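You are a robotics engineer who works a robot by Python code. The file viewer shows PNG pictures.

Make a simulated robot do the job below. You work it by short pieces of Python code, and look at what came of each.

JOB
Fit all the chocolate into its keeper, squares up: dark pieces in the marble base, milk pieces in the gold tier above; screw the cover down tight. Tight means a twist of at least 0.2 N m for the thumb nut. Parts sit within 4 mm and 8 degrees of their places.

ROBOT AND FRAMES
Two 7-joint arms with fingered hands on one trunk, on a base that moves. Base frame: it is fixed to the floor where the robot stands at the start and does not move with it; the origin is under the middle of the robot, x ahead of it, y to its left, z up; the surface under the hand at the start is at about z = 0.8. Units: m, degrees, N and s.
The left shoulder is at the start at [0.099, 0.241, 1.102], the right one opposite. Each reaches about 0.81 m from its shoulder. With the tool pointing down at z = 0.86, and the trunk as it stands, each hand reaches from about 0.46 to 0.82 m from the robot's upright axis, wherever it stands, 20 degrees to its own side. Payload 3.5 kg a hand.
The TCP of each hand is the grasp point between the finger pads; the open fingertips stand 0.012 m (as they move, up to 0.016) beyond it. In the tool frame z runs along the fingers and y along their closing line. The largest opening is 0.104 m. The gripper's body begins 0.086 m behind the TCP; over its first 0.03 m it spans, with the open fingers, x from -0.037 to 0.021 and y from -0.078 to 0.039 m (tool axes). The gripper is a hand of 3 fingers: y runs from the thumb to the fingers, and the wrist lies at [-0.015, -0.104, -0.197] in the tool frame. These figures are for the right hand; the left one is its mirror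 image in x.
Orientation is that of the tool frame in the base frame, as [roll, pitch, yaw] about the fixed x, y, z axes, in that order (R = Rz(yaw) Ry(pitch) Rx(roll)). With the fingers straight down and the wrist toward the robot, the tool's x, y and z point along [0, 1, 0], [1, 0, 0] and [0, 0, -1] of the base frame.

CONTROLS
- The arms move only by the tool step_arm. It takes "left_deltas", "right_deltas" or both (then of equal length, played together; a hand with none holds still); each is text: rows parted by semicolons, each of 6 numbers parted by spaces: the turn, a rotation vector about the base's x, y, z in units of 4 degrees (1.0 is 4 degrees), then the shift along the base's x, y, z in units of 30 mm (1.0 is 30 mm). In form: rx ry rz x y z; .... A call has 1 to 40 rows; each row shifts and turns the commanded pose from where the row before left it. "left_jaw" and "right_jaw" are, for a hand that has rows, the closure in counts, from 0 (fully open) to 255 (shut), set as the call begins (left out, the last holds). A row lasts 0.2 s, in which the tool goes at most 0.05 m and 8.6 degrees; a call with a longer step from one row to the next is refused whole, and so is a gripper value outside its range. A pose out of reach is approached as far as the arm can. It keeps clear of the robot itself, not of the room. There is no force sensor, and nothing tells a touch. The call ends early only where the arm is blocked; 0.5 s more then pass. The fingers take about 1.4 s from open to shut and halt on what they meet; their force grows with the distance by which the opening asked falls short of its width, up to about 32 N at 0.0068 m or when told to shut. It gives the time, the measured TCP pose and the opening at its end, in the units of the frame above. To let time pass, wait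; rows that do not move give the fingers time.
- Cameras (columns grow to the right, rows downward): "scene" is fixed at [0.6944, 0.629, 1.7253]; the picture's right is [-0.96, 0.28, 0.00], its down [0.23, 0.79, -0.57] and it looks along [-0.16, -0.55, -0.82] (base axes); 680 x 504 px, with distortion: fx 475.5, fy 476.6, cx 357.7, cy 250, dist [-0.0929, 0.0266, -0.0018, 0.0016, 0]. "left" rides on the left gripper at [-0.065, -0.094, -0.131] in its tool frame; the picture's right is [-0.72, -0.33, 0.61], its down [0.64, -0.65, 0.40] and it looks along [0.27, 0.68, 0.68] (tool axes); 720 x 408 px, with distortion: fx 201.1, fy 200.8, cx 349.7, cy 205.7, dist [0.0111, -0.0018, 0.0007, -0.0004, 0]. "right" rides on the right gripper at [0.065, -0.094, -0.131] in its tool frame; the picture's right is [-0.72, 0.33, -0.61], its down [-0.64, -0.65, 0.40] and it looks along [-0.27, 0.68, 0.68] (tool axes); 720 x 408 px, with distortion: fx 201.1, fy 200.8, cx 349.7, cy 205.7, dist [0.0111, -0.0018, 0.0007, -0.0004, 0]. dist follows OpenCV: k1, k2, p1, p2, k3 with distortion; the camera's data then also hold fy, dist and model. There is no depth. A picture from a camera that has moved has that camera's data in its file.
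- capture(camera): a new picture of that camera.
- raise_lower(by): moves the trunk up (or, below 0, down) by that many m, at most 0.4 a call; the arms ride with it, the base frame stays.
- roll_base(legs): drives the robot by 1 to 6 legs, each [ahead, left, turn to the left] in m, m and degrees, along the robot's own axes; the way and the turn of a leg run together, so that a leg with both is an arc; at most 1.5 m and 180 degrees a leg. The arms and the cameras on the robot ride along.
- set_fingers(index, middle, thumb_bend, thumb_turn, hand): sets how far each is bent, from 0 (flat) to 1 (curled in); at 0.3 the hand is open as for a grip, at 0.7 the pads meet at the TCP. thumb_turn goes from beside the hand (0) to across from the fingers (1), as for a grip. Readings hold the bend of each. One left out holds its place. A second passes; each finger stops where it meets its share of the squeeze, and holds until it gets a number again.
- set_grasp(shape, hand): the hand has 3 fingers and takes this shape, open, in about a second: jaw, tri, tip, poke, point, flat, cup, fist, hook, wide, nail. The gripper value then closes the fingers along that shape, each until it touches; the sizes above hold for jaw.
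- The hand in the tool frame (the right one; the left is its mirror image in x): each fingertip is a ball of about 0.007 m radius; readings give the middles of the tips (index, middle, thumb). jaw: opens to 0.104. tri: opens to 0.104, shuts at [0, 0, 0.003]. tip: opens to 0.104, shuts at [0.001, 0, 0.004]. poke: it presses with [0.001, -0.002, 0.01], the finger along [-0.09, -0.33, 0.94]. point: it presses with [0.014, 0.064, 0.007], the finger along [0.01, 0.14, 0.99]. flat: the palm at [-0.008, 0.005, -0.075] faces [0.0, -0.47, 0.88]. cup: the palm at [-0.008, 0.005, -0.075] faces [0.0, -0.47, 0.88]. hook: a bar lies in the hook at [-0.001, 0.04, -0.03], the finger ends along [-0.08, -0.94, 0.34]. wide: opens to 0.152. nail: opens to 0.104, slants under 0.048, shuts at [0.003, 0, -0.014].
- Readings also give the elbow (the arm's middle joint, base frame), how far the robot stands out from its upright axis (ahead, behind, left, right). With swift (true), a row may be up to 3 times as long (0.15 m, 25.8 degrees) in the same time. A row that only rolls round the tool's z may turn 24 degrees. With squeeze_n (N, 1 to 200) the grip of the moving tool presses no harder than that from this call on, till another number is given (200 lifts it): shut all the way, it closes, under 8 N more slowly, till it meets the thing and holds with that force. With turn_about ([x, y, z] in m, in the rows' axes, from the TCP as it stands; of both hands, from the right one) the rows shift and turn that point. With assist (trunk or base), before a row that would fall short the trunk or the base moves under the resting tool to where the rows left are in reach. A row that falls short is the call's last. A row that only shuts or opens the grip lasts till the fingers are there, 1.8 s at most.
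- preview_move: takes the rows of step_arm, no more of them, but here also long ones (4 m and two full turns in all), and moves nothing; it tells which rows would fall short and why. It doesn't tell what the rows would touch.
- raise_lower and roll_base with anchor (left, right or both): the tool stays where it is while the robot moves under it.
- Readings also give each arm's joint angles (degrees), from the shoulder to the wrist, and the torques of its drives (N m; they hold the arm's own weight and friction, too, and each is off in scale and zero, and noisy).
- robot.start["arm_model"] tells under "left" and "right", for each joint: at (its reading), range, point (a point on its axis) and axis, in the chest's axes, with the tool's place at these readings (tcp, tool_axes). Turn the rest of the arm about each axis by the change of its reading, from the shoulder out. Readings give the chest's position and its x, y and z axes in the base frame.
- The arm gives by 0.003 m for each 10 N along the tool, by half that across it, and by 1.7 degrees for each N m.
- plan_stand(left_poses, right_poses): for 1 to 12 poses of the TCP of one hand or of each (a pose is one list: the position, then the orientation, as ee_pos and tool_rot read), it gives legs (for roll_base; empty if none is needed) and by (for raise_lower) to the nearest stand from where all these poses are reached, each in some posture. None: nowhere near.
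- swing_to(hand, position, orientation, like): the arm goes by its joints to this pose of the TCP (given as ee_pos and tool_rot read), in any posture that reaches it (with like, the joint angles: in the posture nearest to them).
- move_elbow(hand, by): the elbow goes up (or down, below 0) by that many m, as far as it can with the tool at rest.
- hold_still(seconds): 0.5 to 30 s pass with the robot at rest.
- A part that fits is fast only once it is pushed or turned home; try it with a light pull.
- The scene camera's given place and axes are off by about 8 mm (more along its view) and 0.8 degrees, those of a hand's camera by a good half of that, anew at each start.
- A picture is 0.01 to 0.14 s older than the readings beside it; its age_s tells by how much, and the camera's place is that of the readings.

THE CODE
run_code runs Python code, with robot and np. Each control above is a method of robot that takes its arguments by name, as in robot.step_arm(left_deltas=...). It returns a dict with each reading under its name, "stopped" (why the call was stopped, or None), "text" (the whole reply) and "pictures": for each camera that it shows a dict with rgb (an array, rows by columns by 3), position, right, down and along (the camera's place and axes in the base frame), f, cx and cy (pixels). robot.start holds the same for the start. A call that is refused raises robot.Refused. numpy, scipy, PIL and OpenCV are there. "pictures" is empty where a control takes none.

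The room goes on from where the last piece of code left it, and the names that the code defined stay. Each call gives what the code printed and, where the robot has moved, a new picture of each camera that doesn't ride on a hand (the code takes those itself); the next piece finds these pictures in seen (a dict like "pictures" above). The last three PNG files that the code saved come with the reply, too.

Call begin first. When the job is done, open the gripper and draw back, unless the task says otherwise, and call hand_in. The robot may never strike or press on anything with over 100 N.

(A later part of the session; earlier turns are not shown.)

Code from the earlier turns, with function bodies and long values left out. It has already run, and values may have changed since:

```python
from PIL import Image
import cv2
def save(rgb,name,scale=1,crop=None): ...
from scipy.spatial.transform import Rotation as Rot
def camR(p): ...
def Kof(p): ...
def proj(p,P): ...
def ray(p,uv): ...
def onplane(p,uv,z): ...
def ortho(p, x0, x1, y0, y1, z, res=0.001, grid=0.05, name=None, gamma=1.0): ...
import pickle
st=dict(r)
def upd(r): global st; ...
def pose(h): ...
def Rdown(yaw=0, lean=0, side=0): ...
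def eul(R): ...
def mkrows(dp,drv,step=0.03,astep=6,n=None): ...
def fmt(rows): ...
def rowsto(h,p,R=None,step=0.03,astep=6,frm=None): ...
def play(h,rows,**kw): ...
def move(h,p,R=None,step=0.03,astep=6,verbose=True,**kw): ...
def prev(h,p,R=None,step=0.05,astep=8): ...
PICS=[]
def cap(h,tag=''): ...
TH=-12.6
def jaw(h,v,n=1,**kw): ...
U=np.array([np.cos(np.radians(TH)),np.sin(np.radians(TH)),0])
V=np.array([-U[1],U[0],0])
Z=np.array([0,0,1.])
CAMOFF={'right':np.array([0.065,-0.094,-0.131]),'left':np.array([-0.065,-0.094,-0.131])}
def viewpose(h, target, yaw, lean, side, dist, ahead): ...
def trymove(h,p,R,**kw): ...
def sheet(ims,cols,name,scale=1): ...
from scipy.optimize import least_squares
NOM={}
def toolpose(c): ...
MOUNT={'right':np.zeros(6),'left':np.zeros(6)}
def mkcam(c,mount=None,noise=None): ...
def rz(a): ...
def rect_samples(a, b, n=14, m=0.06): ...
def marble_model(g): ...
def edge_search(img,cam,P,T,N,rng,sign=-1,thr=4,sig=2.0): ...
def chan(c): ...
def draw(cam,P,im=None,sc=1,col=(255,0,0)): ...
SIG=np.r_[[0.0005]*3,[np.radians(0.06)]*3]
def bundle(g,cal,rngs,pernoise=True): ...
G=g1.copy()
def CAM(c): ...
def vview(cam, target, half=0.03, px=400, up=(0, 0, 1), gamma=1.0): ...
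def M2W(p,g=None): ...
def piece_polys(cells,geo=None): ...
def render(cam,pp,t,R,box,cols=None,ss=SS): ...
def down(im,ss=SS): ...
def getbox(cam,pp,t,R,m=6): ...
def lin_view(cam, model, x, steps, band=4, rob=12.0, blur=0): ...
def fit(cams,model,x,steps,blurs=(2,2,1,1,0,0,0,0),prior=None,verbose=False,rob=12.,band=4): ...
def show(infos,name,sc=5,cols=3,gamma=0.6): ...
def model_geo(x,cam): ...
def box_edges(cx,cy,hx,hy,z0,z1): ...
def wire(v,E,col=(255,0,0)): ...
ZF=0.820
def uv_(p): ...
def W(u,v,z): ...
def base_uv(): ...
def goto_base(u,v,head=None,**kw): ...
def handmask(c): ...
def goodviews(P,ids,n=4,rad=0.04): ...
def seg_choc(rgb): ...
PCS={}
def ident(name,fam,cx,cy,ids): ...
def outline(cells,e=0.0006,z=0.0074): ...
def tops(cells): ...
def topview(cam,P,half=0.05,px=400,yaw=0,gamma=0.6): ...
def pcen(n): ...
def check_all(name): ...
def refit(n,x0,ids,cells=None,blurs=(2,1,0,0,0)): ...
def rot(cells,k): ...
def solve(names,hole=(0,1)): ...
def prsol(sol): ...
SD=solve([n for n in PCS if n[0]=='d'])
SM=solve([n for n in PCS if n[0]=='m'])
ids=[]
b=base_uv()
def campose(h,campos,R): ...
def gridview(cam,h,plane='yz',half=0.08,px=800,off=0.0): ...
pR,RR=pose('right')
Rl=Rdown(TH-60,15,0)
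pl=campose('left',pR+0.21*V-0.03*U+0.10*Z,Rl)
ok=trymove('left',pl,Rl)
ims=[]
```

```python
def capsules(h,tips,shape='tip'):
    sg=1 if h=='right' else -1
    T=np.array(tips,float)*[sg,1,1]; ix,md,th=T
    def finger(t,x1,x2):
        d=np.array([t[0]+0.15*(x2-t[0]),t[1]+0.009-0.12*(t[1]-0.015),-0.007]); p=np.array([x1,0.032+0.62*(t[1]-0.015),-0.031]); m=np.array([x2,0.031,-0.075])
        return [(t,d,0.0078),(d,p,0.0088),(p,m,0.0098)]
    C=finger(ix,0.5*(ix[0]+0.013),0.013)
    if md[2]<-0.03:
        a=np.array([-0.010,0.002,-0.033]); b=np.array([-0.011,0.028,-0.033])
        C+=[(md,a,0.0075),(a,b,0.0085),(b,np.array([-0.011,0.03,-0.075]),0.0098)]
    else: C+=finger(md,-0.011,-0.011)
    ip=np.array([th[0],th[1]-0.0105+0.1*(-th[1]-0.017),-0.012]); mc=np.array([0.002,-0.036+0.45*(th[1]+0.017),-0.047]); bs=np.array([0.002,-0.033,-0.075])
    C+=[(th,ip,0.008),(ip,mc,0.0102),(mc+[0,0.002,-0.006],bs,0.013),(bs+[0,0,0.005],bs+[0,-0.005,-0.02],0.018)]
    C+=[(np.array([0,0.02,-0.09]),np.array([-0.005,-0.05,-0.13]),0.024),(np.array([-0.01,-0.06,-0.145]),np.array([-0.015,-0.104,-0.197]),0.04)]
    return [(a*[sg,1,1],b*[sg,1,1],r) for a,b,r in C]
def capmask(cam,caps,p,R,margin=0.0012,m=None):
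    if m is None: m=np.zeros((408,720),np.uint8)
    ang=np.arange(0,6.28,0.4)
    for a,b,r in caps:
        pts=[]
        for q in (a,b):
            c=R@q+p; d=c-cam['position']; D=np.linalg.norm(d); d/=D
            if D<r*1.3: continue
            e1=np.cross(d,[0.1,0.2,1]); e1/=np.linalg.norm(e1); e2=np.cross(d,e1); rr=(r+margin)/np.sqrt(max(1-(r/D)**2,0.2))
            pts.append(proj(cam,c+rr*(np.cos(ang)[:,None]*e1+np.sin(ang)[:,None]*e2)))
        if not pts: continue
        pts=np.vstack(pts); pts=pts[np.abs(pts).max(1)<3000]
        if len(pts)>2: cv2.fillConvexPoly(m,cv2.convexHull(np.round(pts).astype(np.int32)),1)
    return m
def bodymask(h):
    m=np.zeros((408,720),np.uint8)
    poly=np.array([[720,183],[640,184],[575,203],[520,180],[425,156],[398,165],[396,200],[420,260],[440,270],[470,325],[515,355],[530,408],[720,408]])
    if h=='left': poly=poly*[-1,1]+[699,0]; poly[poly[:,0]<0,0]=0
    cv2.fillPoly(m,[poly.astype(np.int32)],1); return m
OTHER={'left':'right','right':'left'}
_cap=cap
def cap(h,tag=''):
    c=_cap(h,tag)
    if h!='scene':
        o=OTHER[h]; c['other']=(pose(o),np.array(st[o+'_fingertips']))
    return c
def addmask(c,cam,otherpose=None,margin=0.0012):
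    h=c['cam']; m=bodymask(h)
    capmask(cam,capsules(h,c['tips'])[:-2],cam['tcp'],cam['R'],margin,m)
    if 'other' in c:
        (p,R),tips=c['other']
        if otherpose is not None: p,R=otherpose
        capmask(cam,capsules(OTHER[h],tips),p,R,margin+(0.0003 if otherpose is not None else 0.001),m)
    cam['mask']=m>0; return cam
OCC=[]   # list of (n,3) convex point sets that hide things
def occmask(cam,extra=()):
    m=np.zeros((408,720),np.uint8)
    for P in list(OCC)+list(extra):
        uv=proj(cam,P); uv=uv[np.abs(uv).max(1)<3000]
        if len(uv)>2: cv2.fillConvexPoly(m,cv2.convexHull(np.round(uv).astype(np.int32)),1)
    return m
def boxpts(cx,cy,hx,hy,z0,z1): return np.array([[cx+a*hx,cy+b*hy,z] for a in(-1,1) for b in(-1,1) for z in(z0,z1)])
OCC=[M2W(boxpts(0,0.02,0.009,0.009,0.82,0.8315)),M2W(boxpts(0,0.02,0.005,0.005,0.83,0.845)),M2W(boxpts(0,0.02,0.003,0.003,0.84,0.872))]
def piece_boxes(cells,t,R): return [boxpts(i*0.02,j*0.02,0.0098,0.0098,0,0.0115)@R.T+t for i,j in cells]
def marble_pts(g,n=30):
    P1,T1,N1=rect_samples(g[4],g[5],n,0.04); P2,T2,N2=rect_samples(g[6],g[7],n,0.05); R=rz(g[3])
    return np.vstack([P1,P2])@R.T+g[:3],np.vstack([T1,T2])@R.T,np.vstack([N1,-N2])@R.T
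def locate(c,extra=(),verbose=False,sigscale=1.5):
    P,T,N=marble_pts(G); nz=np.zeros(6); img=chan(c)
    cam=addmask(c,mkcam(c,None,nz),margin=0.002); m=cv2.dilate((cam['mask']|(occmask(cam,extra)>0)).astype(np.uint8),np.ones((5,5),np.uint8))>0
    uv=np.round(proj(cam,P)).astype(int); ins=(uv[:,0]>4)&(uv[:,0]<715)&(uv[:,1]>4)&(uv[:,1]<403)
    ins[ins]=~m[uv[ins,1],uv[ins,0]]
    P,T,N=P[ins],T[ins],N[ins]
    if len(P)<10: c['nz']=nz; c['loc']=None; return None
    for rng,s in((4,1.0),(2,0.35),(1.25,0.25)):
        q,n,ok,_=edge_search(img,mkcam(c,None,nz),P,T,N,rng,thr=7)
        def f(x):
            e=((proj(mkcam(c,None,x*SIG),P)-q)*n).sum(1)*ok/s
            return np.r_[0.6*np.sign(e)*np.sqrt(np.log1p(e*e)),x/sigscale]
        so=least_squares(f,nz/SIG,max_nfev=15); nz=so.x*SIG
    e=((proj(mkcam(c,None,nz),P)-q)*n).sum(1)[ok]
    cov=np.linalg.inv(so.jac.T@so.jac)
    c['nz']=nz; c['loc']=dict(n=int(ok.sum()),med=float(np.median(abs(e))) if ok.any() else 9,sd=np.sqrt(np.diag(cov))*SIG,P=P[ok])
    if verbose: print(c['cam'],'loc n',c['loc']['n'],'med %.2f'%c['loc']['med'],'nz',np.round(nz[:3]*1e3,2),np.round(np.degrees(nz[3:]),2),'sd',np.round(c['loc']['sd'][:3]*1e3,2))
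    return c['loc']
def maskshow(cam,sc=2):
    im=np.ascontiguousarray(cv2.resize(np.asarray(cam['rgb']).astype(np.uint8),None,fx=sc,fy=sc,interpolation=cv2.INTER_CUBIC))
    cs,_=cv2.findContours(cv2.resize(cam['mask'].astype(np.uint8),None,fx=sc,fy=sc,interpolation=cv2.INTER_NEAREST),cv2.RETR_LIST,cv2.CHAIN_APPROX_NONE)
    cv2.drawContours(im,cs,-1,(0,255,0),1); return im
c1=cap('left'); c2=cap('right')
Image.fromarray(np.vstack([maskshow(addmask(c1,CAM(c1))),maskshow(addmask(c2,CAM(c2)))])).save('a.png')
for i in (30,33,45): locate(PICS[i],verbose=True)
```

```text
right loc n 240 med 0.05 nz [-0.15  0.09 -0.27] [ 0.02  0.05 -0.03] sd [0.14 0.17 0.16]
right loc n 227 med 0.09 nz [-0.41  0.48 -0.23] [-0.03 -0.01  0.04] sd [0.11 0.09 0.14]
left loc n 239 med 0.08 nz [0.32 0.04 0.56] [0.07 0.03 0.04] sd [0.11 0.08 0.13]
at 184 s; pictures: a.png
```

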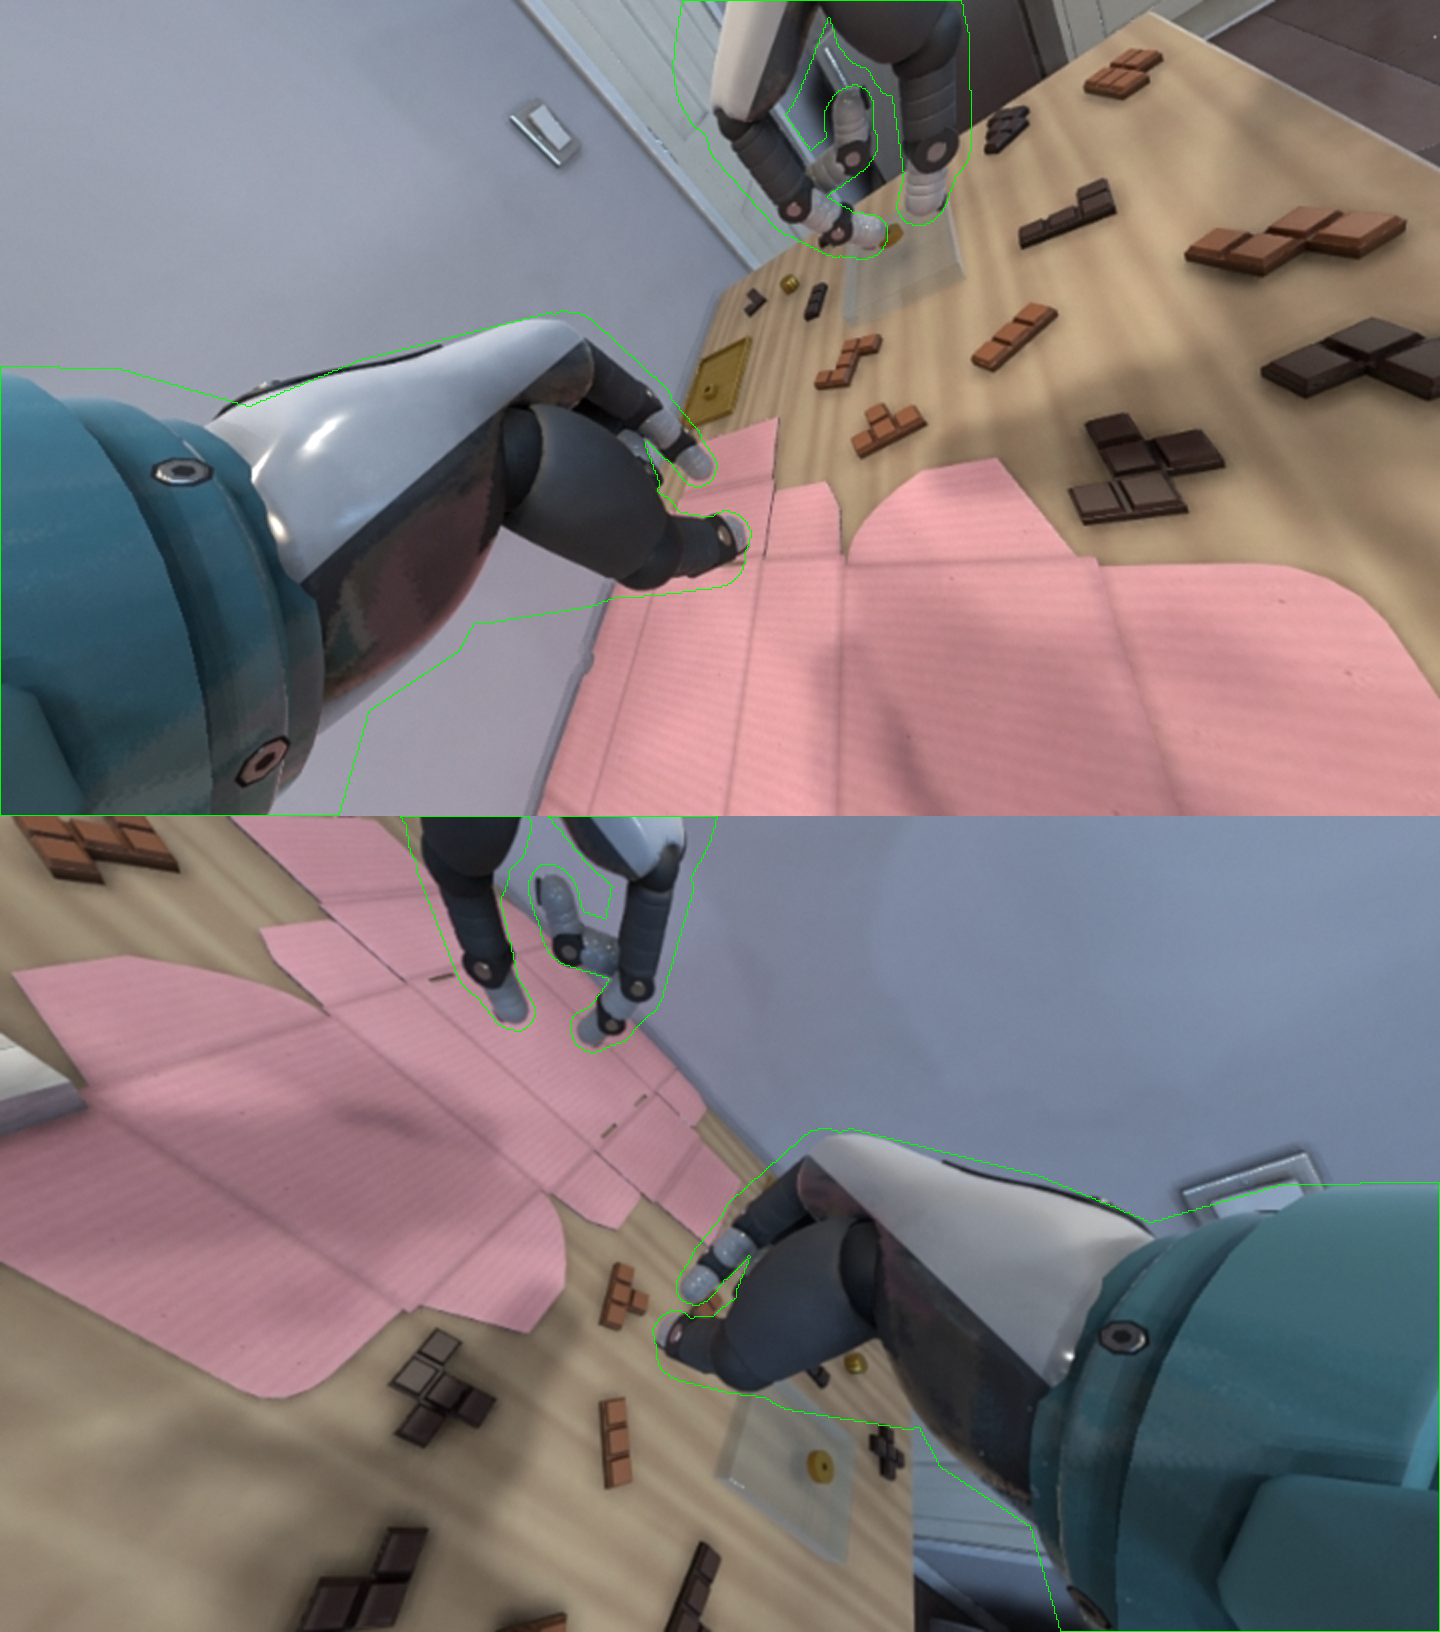

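```python
MU,MV=uv_(G[:2])
b=base_uv()
move('left',W(0.45,b[1]+0.30,1.0),Rdown(TH-20))
goto_base(-0.17,0.42)
def obs_pose(h,du=-0.05,dv=0.19,dz=0.15,yaw=40,lean=10,side=0):
    sg=1 if h=='left' else -1
    R=Rdown(TH-sg*yaw,lean,sg*side)
    return campose(h,W(MU+du,MV+sg*dv,0.826+dz),R),R
pl,Rl=obs_pose('left'); print(uv_(pl)-[MU,MV],pl[2])
trymove('left',pl,Rl)
for yw in(0,60,90,100):
    print(yw,prev('right',W(MU,MV,0.90),Rdown(TH+yw)).split('\n')[0])
move('right',W(MU+0.03,MV-0.02,0.91),Rdown(TH+45))
c1=cap('left'); c2=cap('right')
locate(c1,verbose=True); locate(c2,verbose=True)
Image.fromarray(np.vstack([maskshow(addmask(c1,CAM(c1))),maskshow(addmask(c2,CAM(c2)))])).save('a.png')
def vispose(h):
    c=cap(h); locate(c); cam=CAM(c); return cam['tcp'],cam['R']
p0,R0=vispose('right'); tot=np.zeros(3)
for d in [(0.5,0,0),(0.5,0,0),(0.5,0,0),(0.5,0,0),(-0.5,0,0),(-0.5,0,0),(-1,0,0),(0,0.5,0),(0,0.5,0),(0,1,0),(0,-0.5,0),(0,-0.5,0),(0,-1,0),(0,0,-1),(0,0,-1),(0,0,-5),(0,0,-5),(0,0,1),(0,0,1),(0,0,10)]:
    d=np.array(d)*1e-3; play('right',mkrows(d,np.zeros(3))); tot+=d
    p,R=vispose('right'); print(d*1e3,'moved',np.round((p-p0)*1e3,2),'err',np.round((p-p0-tot)*1e3,2),np.round(Rot.from_matrix(R@R0.T).as_rotvec(degrees=True),2))
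```

```text
left at [0.5291 0.2976 1.0006] err mm [2.  2.5 0.6] deg [ 0.19  0.11 -0.3 ]
base [-0.172   0.4162] -12.1
[0.0801 0.1657] 0.8633131130560922
left at [0.5465 0.4289 0.8596] err mm [ 0.7 -1.5 -3.7] deg [ 0.28 -0.04  0.  ]
0 every row is in reach
60 every row is in reach
90 every row is in reach
100 every row is in reach
right at [0.4581 0.2606 0.9119] err mm [1.7 0.4 1.9] deg [-0.12 -0.19 -0.2 ]
left loc n 220 med 0.07 nz [0.14 0.26 0.6 ] [ 0.05  0.01 -0.03] sd [0.1  0.1  0.17]
right loc n 231 med 0.07 nz [-0.23 -0.46 -0.85] [-0.03 -0.02 -0.07] sd [0.12 0.14 0.12]
[0.5 0.  0. ] moved [ 0.2  -0.06 -0.91] err [-0.3  -0.06 -0.91] [ 0.01  0.11 -0.06]
[0.5 0.  0. ] moved [ 0.04 -0.   -0.65] err [-0.96 -0.   -0.65] [-0.01  0.11 -0.11]
[0.5 0.  0. ] moved [ 0.   -0.03 -0.56] err [-1.5  -0.03 -0.56] [-0.    0.11 -0.12]
[0.5 0.  0. ] moved [ 1.06 -0.45 -0.58] err [-0.94 -0.45 -0.58] [-0.04  0.12 -0.11]
[-0.5  0.   0. ] moved [-0.    0.11 -0.6 ] err [-1.5   0.11 -0.6 ] [-0.01  0.12 -0.12]
[-0.5  0.   0. ] moved [ 0.   -0.03 -0.56] err [-1.   -0.03 -0.56] [-0.02  0.12 -0.13]
[-1.  0.  0.] moved [-0.83  0.14 -0.61] err [-0.83  0.14 -0.61] [ 0.03  0.13 -0.13]
[0.  0.5 0. ] moved [-0.87  0.06 -0.56] err [-0.87 -0.44 -0.56] [ 0.02  0.13 -0.13]
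[0.  0.5 0. ] moved [-0.73  1.06 -0.5 ] err [-0.73  0.06 -0.5 ] [-0.01  0.11 -0.12]
[0. 1. 0.] moved [-0.59  1.04 -0.53] err [-0.59 -0.96 -0.53] [-0.02  0.13 -0.13]
[ 0.  -0.5  0. ] moved [-0.53  1.05  0.36] err [-0.53 -0.45  0.36] [ 0.02  0.12 -0.11]
[ 0.  -0.5  0. ] moved [-0.55  1.03  0.47] err [-0.55  0.03  0.47] [ 0.02  0.12 -0.1 ]
[ 0. -1.  0.] moved [-0.94 -0.39 -0.16] err [-0.94 -0.39 -0.16] [-0.    0.12 -0.12]
[ 0.  0. -1.] moved [-0.94 -0.43 -0.81] err [-0.94 -0.43  0.19] [ 0.02  0.17 -0.13]
[ 0.  0. -1.] moved [-0.4  -1.54 -1.94] err [-0.4  -1.54  0.06] [-0.02  0.11 -0.11]
[ 0.  0. -5.] moved [-0.89 -0.81 -7.42] err [-0.89 -0.81 -0.42] [-0.06  0.17  0.34]
[ 0.  0. -5.] moved [ -0.61  -0.56 -12.39] err [-0.61 -0.56 -0.39] [-0.05  0.1   0.38]
[0. 0. 1.] moved [ -0.66  -0.43 -12.46] err [-0.66 -0.43 -1.46] [-0.07  0.14  0.36]
[0. 0. 1.] moved [ -0.74  -0.39 -11.2 ] err [-0.74 -0.39 -1.2 ] [-0.07  0.14  0.34]
[ 0.  0. 10.] moved [-1.94 -0.11 -0.24] err [-1.94 -0.11 -0.24] [-0.    0.09  0.33]
at 203 s; pictures: scene, a.png
```

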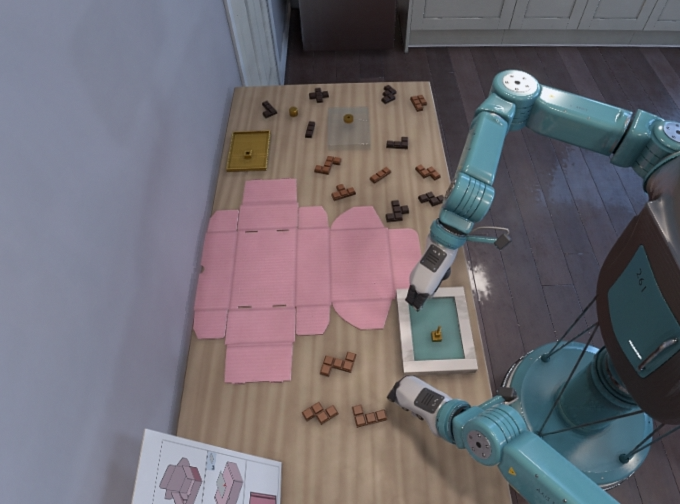

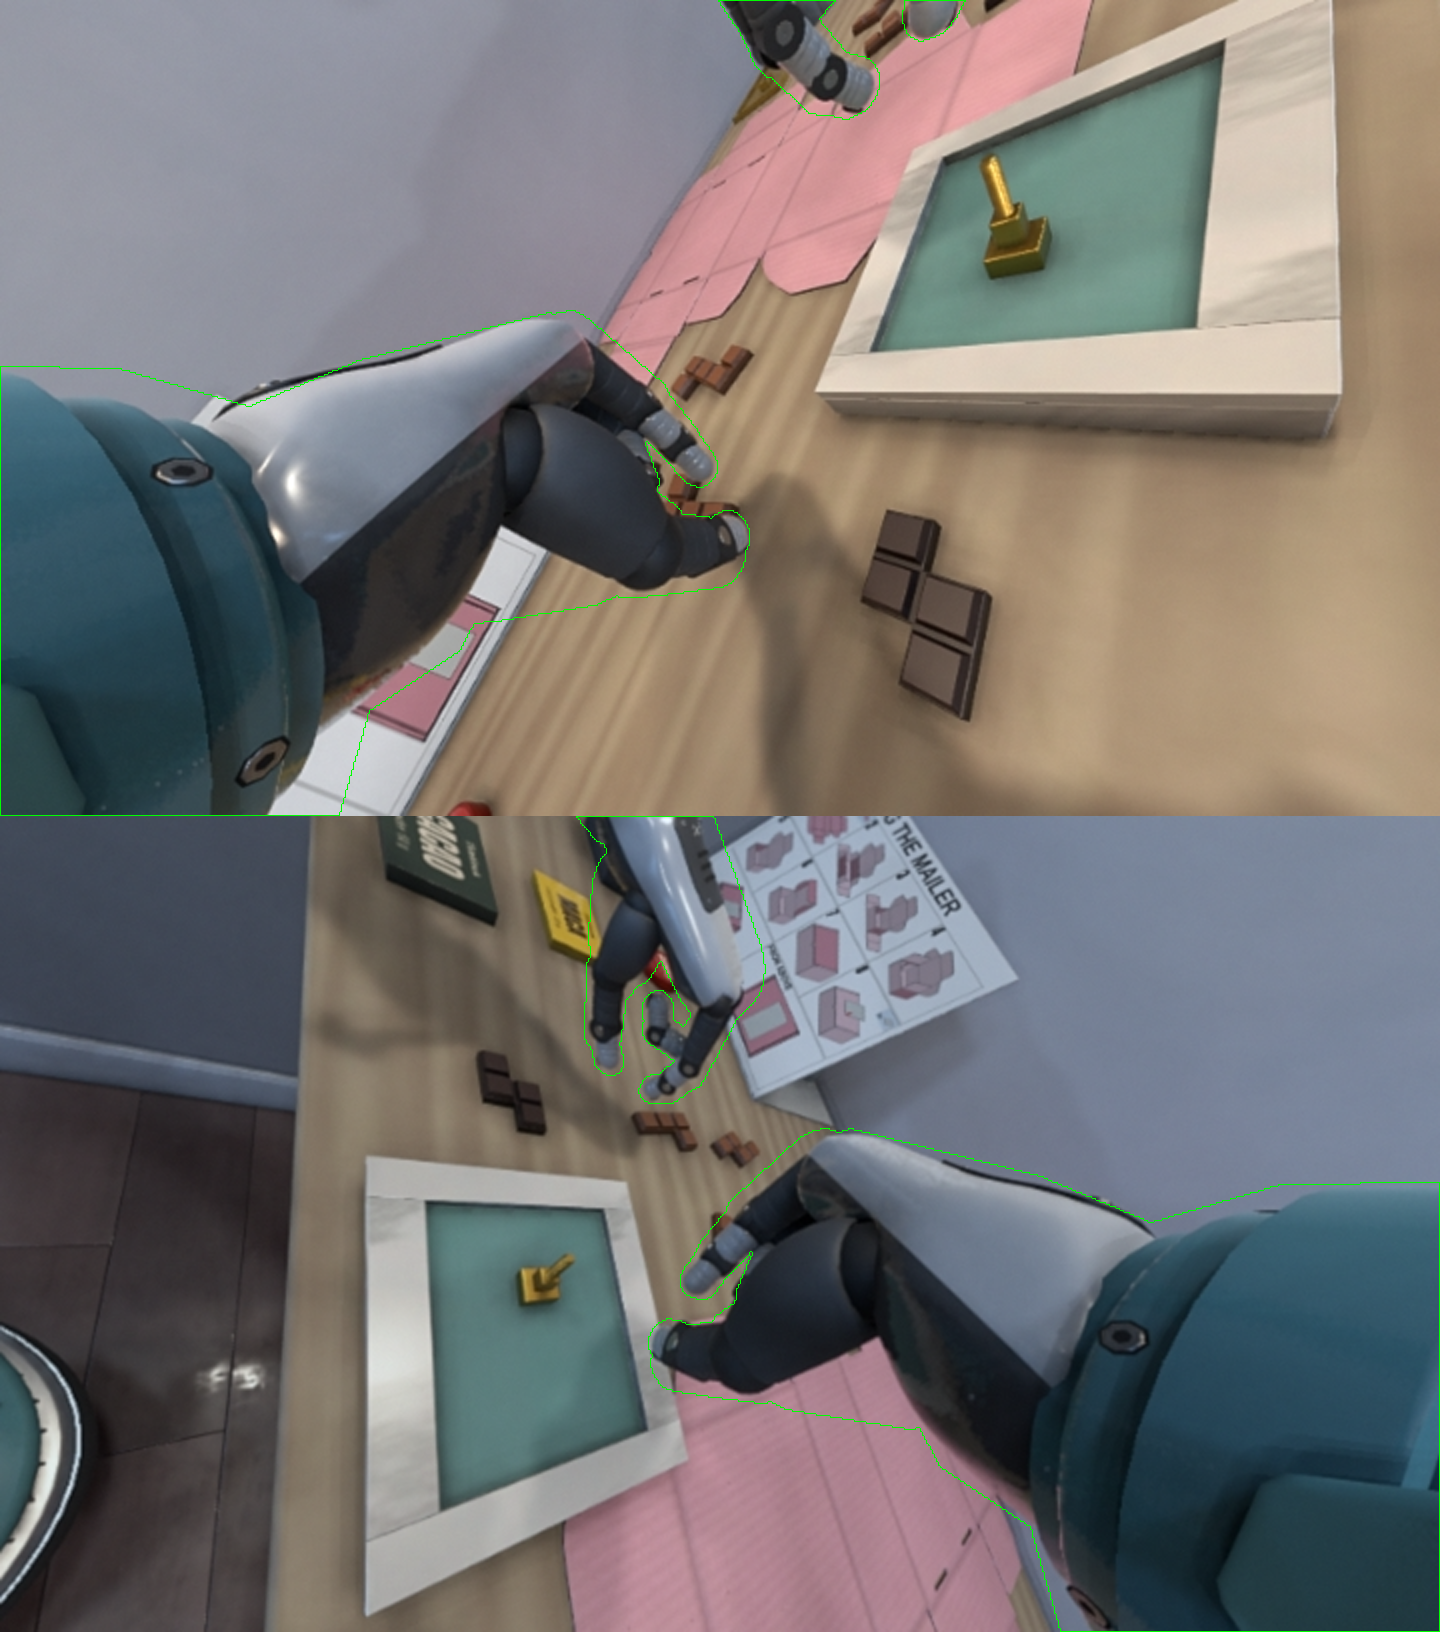

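```python
SOL={q[0]:q for q in SD[0]+SM[0]}
def tips_for(h,w,shape='tip'):
    sg=1 if h=='right' else -1
    return np.array([[0,w/2+0.007,0.0035],[-0.009*sg,-0.004,-0.047],[0,-w/2-0.007,0.003]])
def segdist(a,b,c,d):
    s=np.linspace(0,1,15)[:,None]; P=a+(b-a)*s
    t=np.clip((P-c)@(d-c)/((d-c)@(d-c)),0,1)[:,None]
    return np.linalg.norm(P-(c+(d-c)*t),axis=1).min()
def rodclear(h,p,R,tips):
    # p,R in marble-local frame
    o=np.array([0,0.02,0]); best=9
    for a,b,r in capsules(h,tips):
        a=R@a+p; b=R@b+p
        best=min(best,segdist(a,b,o+0.82*Z,o+0.869*Z)-r-0.003,segdist(a,b,o+0.82*Z,o+0.842*Z)-r-0.0055)
    return best
def options(n):
    cs=SOL[n][4]; cen=np.mean(list(cs),0); out=[]
    for ax in(0,1):
        for line in sorted({c[1-ax] for c in cs}):
            run=sorted(c[ax] for c in cs if c[1-ax]==line)
            mk=(lambda a:(a,line)) if ax==0 else (lambda a:(line,a))
            f=[mk(run[0]-1),mk(run[-1]+1)]
            if (0,1) in f: continue
            off=cen[1-ax]-line; sh=np.clip(off,-0.2,0.2)
            mid=np.array(mk(np.mean(run)),float); mid[1-ax]+=sh
            w=len(run)*0.02-0.002; zf=ZF if n[0]=='d' else 0.834
            cl={}
            for h,yw in ([('right',0),('left',0)] if ax==0 else [('right',90),('left',-90)]):
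                cl[h]=min(rodclear(h,np.r_[mid*0.02,zf+0.014],Rdown(yw),tips_for(h,ww)) for ww in(w,w+0.01))
            out.append(dict(ax=ax,line=line,n=len(run),f=f,off=abs(off-sh)*20,mid=mid,cl=cl))
    return out
OPT={n:options(n) for n in SOL}
for n in sorted(SOL):
    print(n)
    for o in OPT[n]:
        if o['off']<=23: print('   ','ij'[o['ax']],'line',o['line'],'cells',o['n'],o['f'],'off %.0f'%o['off'],{h:round(v*1e3,1) for h,v in o['cl'].items()})
import itertools
def plan(pref,top=5):
    names=[n for n in SOL if n[0]==pref]; own={c:n for n in names for c in SOL[n][4]}
    from functools import lru_cache
    def cost(n,done):
        b=(99,None)
        for o in OPT[n]:
            k=sum(own.get(f) in done for f in o['f'])
            c=(0,3,4)[k]+(o['off']/12)**2+(5 if max(o['cl'].values())<0.002 else 0)
            if c<b[0]: b=(c,o,k)
        return b
    res=[]
    @lru_cache(None)
    def rec(done):
        if len(done)==8: return [(0,())]
        r=[]
        for n in names:
            if n not in done:
                c=cost(n,done)
                r+=[(c[0]+q[0],((n,'ij'[c[1]['ax']],c[1]['line'],c[2],round(c[1]['off'])),)+q[1]) for q in rec(done|{n})]
        return sorted(r)[:top]
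    for q in rec(frozenset()): print(round(q[0],2),q[1])
plan('d'); plan('m')
```

```text
p.float64(27.9), 'left': np.float64(31.3)}
dL2
    i line 2 cells 1 [(1, 2), (3, 2)] off 11 {'right': np.float64(10.2), 'left': np.float64(9.8)}
    i line 3 cells 3 [(-1, 3), (3, 3)] off 1 {'right': np.float64(22.5), 'left': np.float64(25.9)}
    j line 0 cells 1 [(0, 2), (0, 4)] off 21 {'right': np.float64(-8.0), 'left': np.float64(-7.8)}
    j line 1 cells 1 [(1, 2), (1, 4)] off 1 {'right': np.float64(9.8), 'left': np.float64(4.6)}
    j line 2 cells 2 [(2, 1), (2, 4)] off 11 {'right': np.float64(21.0), 'left': np.float64(16.7)}
dS1
    i line 0 cells 1 [(1, 0), (3, 0)] off 16 {'right': np.float64(2.1), 'left': np.float64(3.0)}
    i line 2 cells 1 [(0, 2), (2, 2)] off 16 {'right': np.float64(2.1), 'left': np.float64(2.1)}
    j line 1 cells 2 [(1, 0), (1, 3)] off 6 {'right': np.float64(15.3), 'left': np.float64(15.5)}
    j line 2 cells 2 [(2, -1), (2, 2)] off 6 {'right': np.float64(26.1), 'left': np.float64(25.9)}
dS2
    i line 2 cells 2 [(-2, 2), (1, 2)] off 6 {'right': np.float64(2.2), 'left': np.float64(15.5)}
    i line 3 cells 2 [(-3, 3), (0, 3)] off 6 {'right': np.float64(12.3), 'left': np.float64(16.7)}
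    j line -2 cells 1 [(-2, 2), (-2, 4)] off 16 {'right': np.float64(21.6), 'left': np.float64(14.9)}
    j line -1 cells 2 [(-1, 1), (-1, 4)] off 0 {'right': np.float64(5.5), 'left': np.float64(-3.6)}
dW
    i line 0 cells 2 [(-2, 0), (1, 0)] off 12 {'right': np.float64(9.3), 'left': np.float64(-5.8)}
    i line 2 cells 1 [(-3, 2), (-1, 2)] off 20 {'right': np.float64(0.1), 'left': np.float64(-2.7)}
    j line -2 cells 2 [(-2, 0), (-2, 3)] off 12 {'right': np.float64(17.1), 'left': np.float64(14.2)}
    j line -1 cells 2 [(-1, -1), (-1, 2)] off 0 {'right': np.float64(2.2), 'left': np.float64(6.9)}
dX
    i line -2 cells 1 [(0, -2), (2, -2)] off 16 {'right': np.float64(40.8), 'left': np.float64(39.5)}
    i line -1 cells 3 [(-1, -1), (3, -1)] off 0 {'right': np.float64(29.6), 'left': np.float64(25.7)}
    i line 0 cells 1 [(0, 0), (2, 0)] off 16 {'right': np.float64(9.5), 'left': np.float64(9.5)}
    j line 0 cells 1 [(0, -2), (0, 0)] off 16 {'right': np.float64(-7.8), 'left': np.float64(-8.0)}
    j line 1 cells 3 [(1, -3), (1, 1)] off 0 {'right': np.float64(0.3), 'left': np.float64(5.2)}
    j line 2 cells 1 [(2, -2), (2, 0)] off 16 {'right': np.float64(16.3), 'left': np.float64(21.6)}
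mI
    i line -3 cells 3 [(-1, -3), (3, -3)] off 0 {'right': np.float64(68.1), 'left': np.float64(62.9)}
    j line 0 cells 1 [(0, -4), (0, -2)] off 16 {'right': np.float64(32.7), 'left': np.float64(33.2)}
    j line 1 cells 1 [(1, -4), (1, -2)] off 0 {'right': np.float64(34.6), 'left': np.float64(36.9)}
    j line 2 cells 1 [(2, -4), (2, -2)] off 16 {'right': np.float64(41.3), 'left': np.float64(44.8)}
mL
    i line 1 cells 1 [(-3, 1), (-1, 1)] off 21 {'right': np.float64(-0.7), 'left': np.float64(-5.0)}
    i line 2 cells 1 [(-3, 2), (-1, 2)] off 1 {'right': np.float64(8.6), 'left': np.float64(7.8)}
    i line 3 cells 2 [(-3, 3), (0, 3)] off 11 {'right': np.float64(15.0), 'left': np.float64(19.6)}
    j line -2 cells 3 [(-2, 0), (-2, 4)] off 1 {'right': np.float64(24.6), 'left': np.float64(16.1)}
    j line -1 cells 1 [(-1, 2), (-1, 4)] off 11 {'right': np.float64(12.3), 'left': np.float64(8.6)}
mP
    i line -2 cells 2 [(0, -2), (3, -2)] off 12 {'right': np.float64(42.6), 'left': np.float64(42.6)}
    i line -1 cells 2 [(0, -1), (3, -1)] off 0 {'right': np.float64(30.6), 'left': np.float64(30.6)}
    i line 0 cells 1 [(1, 0), (3, 0)] off 20 {'right': np.float64(11.2), 'left': np.float64(12.3)}
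    j line 1 cells 2 [(1, -3), (1, 0)] off 8 {'right': np.float64(8.9), 'left': np.float64(12.0)}
    j line 2 cells 3 [(2, -3), (2, 1)] off 4 {'right': np.float64(18.8), 'left': np.float64(22.5)}
mS1
    i line 0 cells 1 [(0, 0), (2, 0)] off 16 {'right': np.float64(2.8), 'left': np.float64(2.8)}
    i line 2 cells 1 [(1, 2), (3, 2)] off 16 {'right': np.float64(4.8), 'left': np.float64(3.8)}
    j line 1 cells 2 [(1, -1), (1, 2)] off 6 {'right': np.float64(15.7), 'left': np.float64(15.5)}
    j line 2 cells 2 [(2, 0), (2, 3)] off 6 {'right': np.float64(26.0), 'left': np.float64(26.2)}
mS2
    i line -3 cells 2 [(-3, -3), (0, -3)] off 6 {'right': np.float64(58.0), 'left': np.float64(53.3)}
    i line -2 cells 2 [(-2, -2), (1, -2)] off 6 {'right': np.float64(52.2), 'left': np.float64(43.5)}
    j line -2 cells 1 [(-2, -4), (-2, -2)] off 16 {'right': np.float64(46.1), 'left': np.float64(46.1)}
    j line -1 cells 2 [(-1, -4), (-1, -1)] off 0 {'right': np.float64(26.6), 'left': np.float64(22.6)}
    j line 0 cells 1 [(0, -3), (0, -1)] off 16 {'right': np.float64(15.5), 'left': np.float64(13.9)}
mT
    i line 2 cells 1 [(0, 2), (2, 2)] off 11 {'right': np.float64(10.7), 'left': np.float64(10.7)}
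    i line 3 cells 3 [(-1, 3), (3, 3)] off 1 {'right': np.float64(24.6), 'left': np.float64(26.0)}
    j line 0 cells 1 [(0, 2), (0, 4)] off 16 {'right': np.float64(-5.4), 'left': np.float64(-5.0)}
    j line 1 cells 2 [(1, 1), (1, 4)] off 0 {'right': np.float64(6.7), 'left': np.float64(4.9)}
    j line 2 cells 1 [(2, 2), (2, 4)] off 16 {'right': np.float64(22.9), 'left': np.float64(18.6)}
mZ1
    i line -2 cells 1 [(-3, -2), (-1, -2)] off 16 {'right': np.float64(37.9), 'left': np.float64(35.3)}
    i line -1 cells 3 [(-3, -1), (1, -1)] off 0 {'right': np.float64(29.9), 'left': np.float64(19.6)}
    i line 0 cells 1 [(-1, 0), (1, 0)] off 16 {'right': np.float64(15.5), 'left': np.float64(7.0)}
    j line -2 cells 2 [(-2, -3), (-2, 0)] off 16 {'right': np.float64(22.6), 'left': np.float64(24.1)}
    j line -1 cells 1 [(-1, -2), (-1, 0)] off 0 {'right': np.float64(6.4), 'left': np.float64(8.5)}
mZ2
    i line 0 cells 2 [(-3, 0), (0, 0)] off 16 {'right': np.float64(1.4), 'left': np.float64(0.4)}
    i line 2 cells 2 [(-2, 2), (1, 2)] off 16 {'right': np.float64(1.8), 'left': np.float64(9.5)}
    j line -2 cells 1 [(-2, -1), (-2, 1)] off 16 {'right': np.float64(16.1), 'left': np.float64(22.6)}
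    j line -1 cells 3 [(-1, -1), (-1, 3)] off 0 {'right': np.float64(4.2), 'left': np.float64(4.2)}
4.26 (('dI', 'i', -1, 0, 0), ('dL1', 'i', -3, 0, 1), ('dS1', 'j', 1, 0, 6), ('dL2', 'i', 3, 0, 1), ('dS2', 'j', -1, 0, 0), ('dX', 'i', -1, 0, 0), ('dF', 'j', -1, 0, 0), ('dW', 'j', -1, 2, 0))
4.26 (('dI', 'i', -1, 0, 0), ('dL1', 'i', -3, 0, 1), ('dS1', 'j', 1, 0, 6), ('dL2', 'i', 3, 0, 1), ('dX', 'i', -1, 0, 0), ('dF', 'j', -1, 0, 0), ('dS2', 'j', -1, 0, 0), ('dW', 'j', -1, 2, 0))
4.26 (('dI', 'i', -1, 0, 0), ('dL1', 'i', -3, 0, 1), ('dS1', 'j', 1, 0, 6), ('dL2', 'i', 3, 0, 1), ('dX', 'i', -1, 0, 0), ('dS2', 'j', -1, 0, 0), ('dF', 'j', -1, 0, 0), ('dW', 'j', -1, 2, 0))
4.26 (('dI', 'i', -1, 0, 0), ('dL1', 'i', -3, 0, 1), ('dS1', 'j', 1, 0, 6), ('dX', 'i', -1, 0, 0), ('dF', 'j', -1, 0, 0), ('dL2', 'i', 3, 0, 1), ('dS2', 'j', -1, 0, 0), ('dW', 'j', -1, 2, 0))
4.26 (('dI', 'i', -1, 0, 0), ('dL1', 'i', -3, 0, 1), ('dS1', 'j', 1, 0, 6), ('dX', 'i', -1, 0, 0), ('dL2', 'i', 3, 0, 1), ('dF', 'j', -1, 0, 0), ('dS2', 'j', -1, 0, 0), ('dW', 'j', -1, 2, 0))
5.62 (('mI', 'i', -3, 0, 0), ('mS2', 'j', -1, 0, 0), ('mZ2', 'j', -1, 0, 0), ('mL', 'i', 3, 0, 11), ('mT', 'j', 1, 0, 0), ('mS1', 'i', 0, 0, 16), ('mP', 'i', -1, 0, 0), ('mZ1', 'i', -1, 1, 0))
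5.62 (('mI', 'i', -3, 0, 0), ('mS2', 'j', -1, 0, 0), ('mZ2', 'j', -1, 0, 0), ('mL', 'i', 3, 0, 11), ('mT', 'j', 1, 0, 0), ('mS1', 'i', 0, 0, 16), ('mZ1', 'i', -1, 0, 0), ('mP', 'i', -1, 1, 0))
5.62 (('mI', 'i', -3, 0, 0), ('mZ2', 'j', -1, 0, 0), ('mL', 'i', 3, 0, 11), ('mS2', 'j', -1, 0, 0), ('mT', 'j', 1, 0, 0), ('mS1', 'i', 0, 0, 16), ('mP', 'i', -1, 0, 0), ('mZ1', 'i', -1, 1, 0))
5.62 (('mI', 'i', -3, 0, 0), ('mZ2', 'j', -1, 0, 0), ('mL', 'i', 3, 0, 11), ('mS2', 'j', -1, 0, 0), ('mT', 'j', 1, 0, 0), ('mS1', 'i', 0, 0, 16), ('mZ1', 'i', -1, 0, 0), ('mP', 'i', -1, 1, 0))
5.62 (('mI', 'i', -3, 0, 0), ('mZ2', 'j', -1, 0, 0), ('mL', 'i', 3, 0, 11), ('mT', 'j', 1, 0, 0), ('mS1', 'i', 0, 0, 16), ('mP', 'i', -1, 0, 0), ('mS2', 'j', -1, 0, 0), ('mZ1', 'i', -1, 1, 0))
at 203 s; pictures: none, as the robot has not moved
```

```python
def wrap(a): return (a+180)%360-180
def yawof(R): return np.degrees(np.arctan2(R[1,1],R[0,1]))   # heading of tool y
def placements(n):
    cs=SOL[n][4]; out=[]
    for k in range(4):
        rc=rot(PCS[n]['cells'],k)
        for di in range(-5,6):
            for dj in range(-6,7):
                if frozenset((i+di,j+dj) for i,j in rc)==cs: out.append((k,di,dj))
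    return out
def mkjob(n,h,ax,line,tyaw,mid=None,prefer=0):
    o=[q for q in OPT[n] if q['ax']=='ij'.index(ax) and q['line']==line][0]
    mid=o['mid'] if mid is None else np.array(mid,float)
    best=None
    for k,di,dj in placements(n):
        gl=rz(-90*k)@np.r_[(mid-[di,dj])*0.02,0]; gy=tyaw-90*k
        py=wrap(PCS[n]['x'][2]+gy-TH)
        if best is None or abs(py-prefer)<abs(best['pickyaw']-prefer): best=dict(n=n,h=h,k=k,d=(di,dj),gl=gl,gy=gy,pickyaw=py,w=o['n']*0.02-0.002,tyaw=tyaw)
    return best
def jcount(w): return int(round(255*(1-w/0.104)))
def rel(h,dp,drv=(0,0,0),step=0.01,astep=4,**kw):
    return play(h,mkrows(np.array(dp,float),np.array(drv,float),step,astep),**kw)
def fit_table(n,cams,z=0.8002,blurs=(2,1,0,0),zfree=True):
    pp=PCS[n]['pp']; x0=np.r_[PCS[n]['x'][:2],z,PCS[n]['x'][2]]
    x,sd,infos=fit(cams,lambda x,cam:(pp,x[:3],rz(x[3])),x0,[2e-4,2e-4,2e-4,0.4],blurs=blurs,prior=[0.02,0.02,0.0006 if zfree else 1e-5,30])
    return x,sd,infos
def look_piece(job,z=0.8002):
    h=job['h']; c=cap(h,'pick'); cam=addmask(c,CAM(c))
    x,sd,infos=fit_table(job['n'],[cam],z)
    if infos[0] is None: raise RuntimeError('piece not in view')
    PCS[job['n']]['x']=x[[0,1,3]]
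    tips=np.array(st[h+'_fingertips']); mid=0.5*(tips[0]+tips[2])
    Rg=Rdown(x[3]+job['gy']); pg=x[:3]+rz(x[3])@job['gl']-Rg@np.array([0,0,0.0033])+job.get('hb',0.0105)*Z
    job['info']=infos[0]; job['cam']=cam
    return pg-cam['tcp'],Rot.from_matrix(Rg@cam['R'].T).as_rotvec(degrees=True),x,sd,infos[0]['rms']
def approach(job,z=0.8002,hs=(0.04,0.016),extra=0.016):
    h=job['h']; q=PCS[job['n']]['x']
    Rg=Rdown(q[2]+job['gy']); pg=np.r_[q[:2],z]+rz(q[2])@job['gl']+0.014*Z
    t=prev(h,pg+0.10*Z,Rg)
    if 'every row' not in t: raise RuntimeError(t)
    if st[h+'_shape']!=job.get('shape','tip'): upd(robot.set_grasp(shape=job.get('shape','tip'),hand=h))
    move(h,pg+0.10*Z,Rg,verbose=False,**{h+'_jaw':jcount(job['w']+extra)})
    t=prev(h,pg,Rg)
    if 'every row' not in t: raise RuntimeError(t)
    move(h,pg+0.07*Z,Rg,verbose=False)
    for hh in hs:
        dp,dr,x,sd,rms=look_piece(job,z); print('piece',x,'rms %.1f'%rms,'to go',np.round(dp*1e3,1),np.round(dr,1))
        if rms>11 or np.linalg.norm(dp[:2])>0.012: raise RuntimeError('bad fit')
        rel(h,dp+hh*Z,dr,step=0.015)
def descend(job,z=0.8002):
    h=job['h']
    for it in range(5):
        dp,dr,x,sd,rms=look_piece(job,z); print('piece',x,'rms %.1f'%rms,'to go',np.round(dp*1e3,1),np.round(dr,1))
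        if rms>12 or np.linalg.norm(dp[:2])>0.006: raise RuntimeError('bad fit')
        if abs(dp[:2]).max()<0.0009 and abs(dp[2])<0.0007 and abs(dr[2])<1.0: break
        if it<4: rel(h,dp*(1 if it==0 else 0.8),dr*0.8,step=0.006)
pr,Rr=obs_pose('right',dv=0.21,dz=0.16,yaw=50,lean=12)
move('right',W(MU+0.08,MV-0.2,0.95),Rdown(TH+30))
move('left',W(MU+0.06,MV+0.18,0.95),Rdown(TH-60))
job=mkjob('dS1','left','j',1,-90,prefer=-60); print(job)
approach(job)
c=cap('left'); save(c['rgb'],'a.png',2); show([job['info']],'b.png',sc=4,cols=1)
print(st['left_width'],st['left_fingertips'],st['left_joint angles'])
```

```text
right at [0.4683 0.0721 0.9493] err mm [ 2.4 -1.5 -0.7] deg [ 0.35  0.21 -0.1 ]
left at [0.5284 0.4508 0.9499] err mm [-0.9  2.  -0.1] deg [-0.22  0.04 -0.2 ]
{'n': 'dS1', 'h': 'left', 'k': 2, 'd': (2, 1), 'gl': array([ 0.016, -0.01 ,  0.   ]), 'gy': -270, 'pickyaw': np.float64(-90.72539305838859), 'w': 0.038, 'tyaw': -90}
left at [0.4789 0.4598 0.9183] err mm [1.9 0.6 4.1] deg [-0.15  0.24 -0.07]
piece [  0.4889   0.4461   0.8002 167.0156] rms 4.5 to go [ -0.4   2.1 -70. ] [-0.2  0.3  0.4]
piece [  0.4889   0.4473   0.7993 167.1439] rms 4.9 to go [  1.4  -0.2 -40.4] [ 0.1  0.1 -0.1]
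0.0522 [[0.0, 0.034, 0.0039], [0.0087, -0.004, -0.0469], [-0.0002, -0.035, 0.0028]] [98.2, 39.8, -97.9, 85.9, 118.1, -55.0, -56.5]
at 210 s; pictures: scene, a.png, b.png
```

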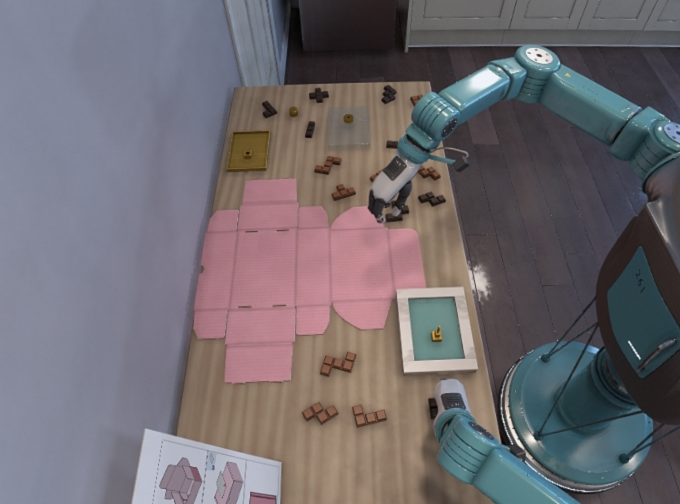

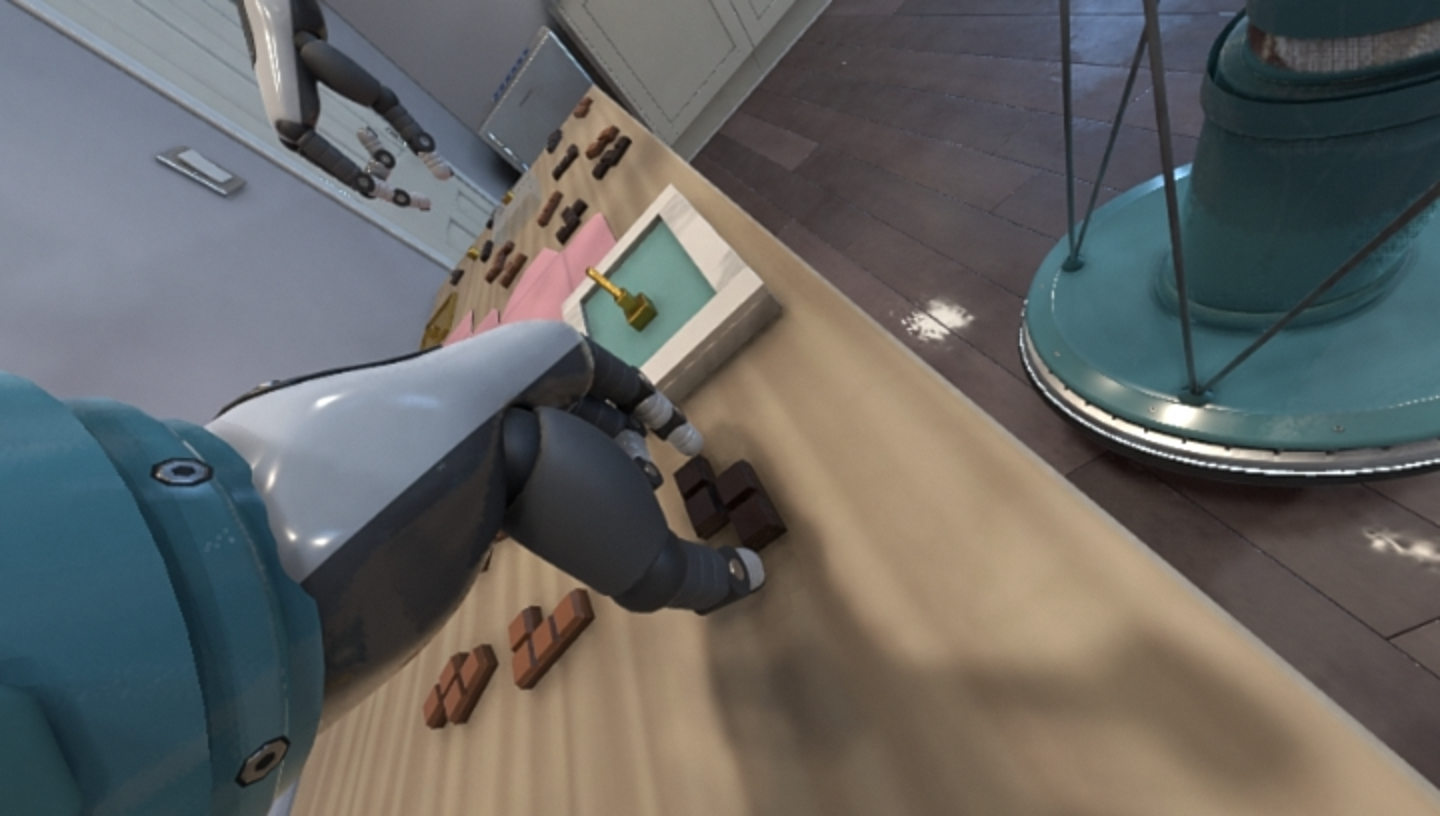

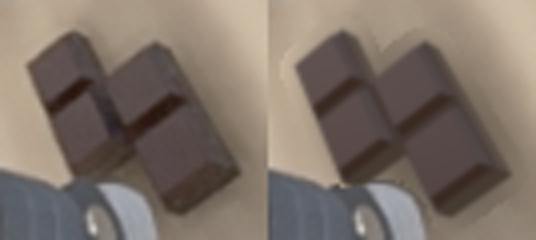

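```python
job=mkjob('dS1','left','j',1,-90,mid=(1.1,1.5),prefer=-60)
descend(job)
def rpy(v): return Rot.from_rotvec(np.radians(v)).as_matrix()
def fit_free(n,cams,t0,R0,blurs=(2,1,0,0),prior=(0.004,0.004,0.003,8,8,8)):
    pp=PCS[n]['pp']; cm=np.r_[np.mean(PCS[n]['cells'],0)*0.02,0.006]; c0=t0+R0@cm
    def model(x,cam):
        R=rpy(x[3:])@R0; return pp,c0+x[:3]-R@cm,R
    x,sd,infos=fit(cams,model,np.zeros(6),[2e-4]*3+[0.6,0.6,0.4],blurs=blurs,prior=prior)
    _,t,R=model(x,None); return t,R,x,sd,infos
def grab(job,N=8,lift=0.03):
    h=job['h']; cam=job['cam']; q=PCS[job['n']]['x']
    dp,dr,x,sd,rms=look_piece(job,job.get('z',0.8002)); cam=job['cam']
    job['th']=cam['R'].T@(x[:3]-cam['tcp']); job['Rh']=cam['R'].T@rz(x[3])
    o=jaw(h,255,squeeze_n=N); print('closed',o[h+'_width'],o[h+'_fingertips'])
    job['c_closed']=cap(h,'closed')
    rel(h,[0,0,0.008],step=0.004); rel(h,[0,0,lift-0.008],step=0.008); print('lifted',st[h+'_width'],st[h+'_fingertips'])
def inhand(job,blurs=(2,1,0,0)):
    h=job['h']; c=cap(h,'inhand'); cam=addmask(c,CAM(c))
    t,R,x,sd,infos=fit_free(job['n'],[cam],cam['tcp']+cam['R']@job['th'],cam['R']@job['Rh'],blurs)
    job['th']=cam['R'].T@(t-cam['tcp']); job['Rh']=cam['R'].T@R; job['info']=infos[0]
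    print('in hand change mm',np.round(x[:3]*1e3,1),'deg',np.round(x[3:],1),'sd',np.round(sd[:3]*1e3,2),np.round(sd[3:],2),'rms %.1f'%infos[0]['rms'])
    return c
grab(job); c=inhand(job)
save(c['rgb'],'a.png',2); show([job['info']],'b.png',sc=5,cols=1)
```

```text
piece [  0.4893   0.4465   0.7996 166.9479] rms 4.8 to go [ -3.1   1.9 -15.3] [-0.2 -0.2 -0.3]
piece [  0.4893   0.4474   0.8003 167.8587] rms 5.0 to go [ 0.3 -0.8 -0.8] [-0.1 -0.2  1.1]
piece [  0.4906   0.4476   0.8    167.8313] rms 5.0 to go [ 0.7 -1.5  0.3] [-0.1 -0.1  0.2]
piece [  0.4902   0.4468   0.7998 167.1014] rms 4.8 to go [-0.1  0.  -0.7] [ 0.3  0.2 -0.6]
piece [  0.4893   0.4475   0.8008 167.8985] rms 4.9 to go [-0.3  0.8  1.5] [-0.  -0.1  0.2]
closed 0.0332 [[-0.0001, 0.023, 0.0041], [0.0096, -0.0043, -0.0524], [-0.0007, -0.0238, 0.0039]]
lifted 0.011 [[-0.0005, 0.0109, 0.0041], [0.0093, -0.0038, -0.0472], [0.0004, -0.0125, 0.0024]]
in hand change mm [ 4.  -2.9 -4.2] deg [ 2.5 -1.5  1.2] sd [0.31 0.81 0.89] [1.02 1.79 0.67] rms 10.9
at 217 s; pictures: scene, a.png, b.png
```

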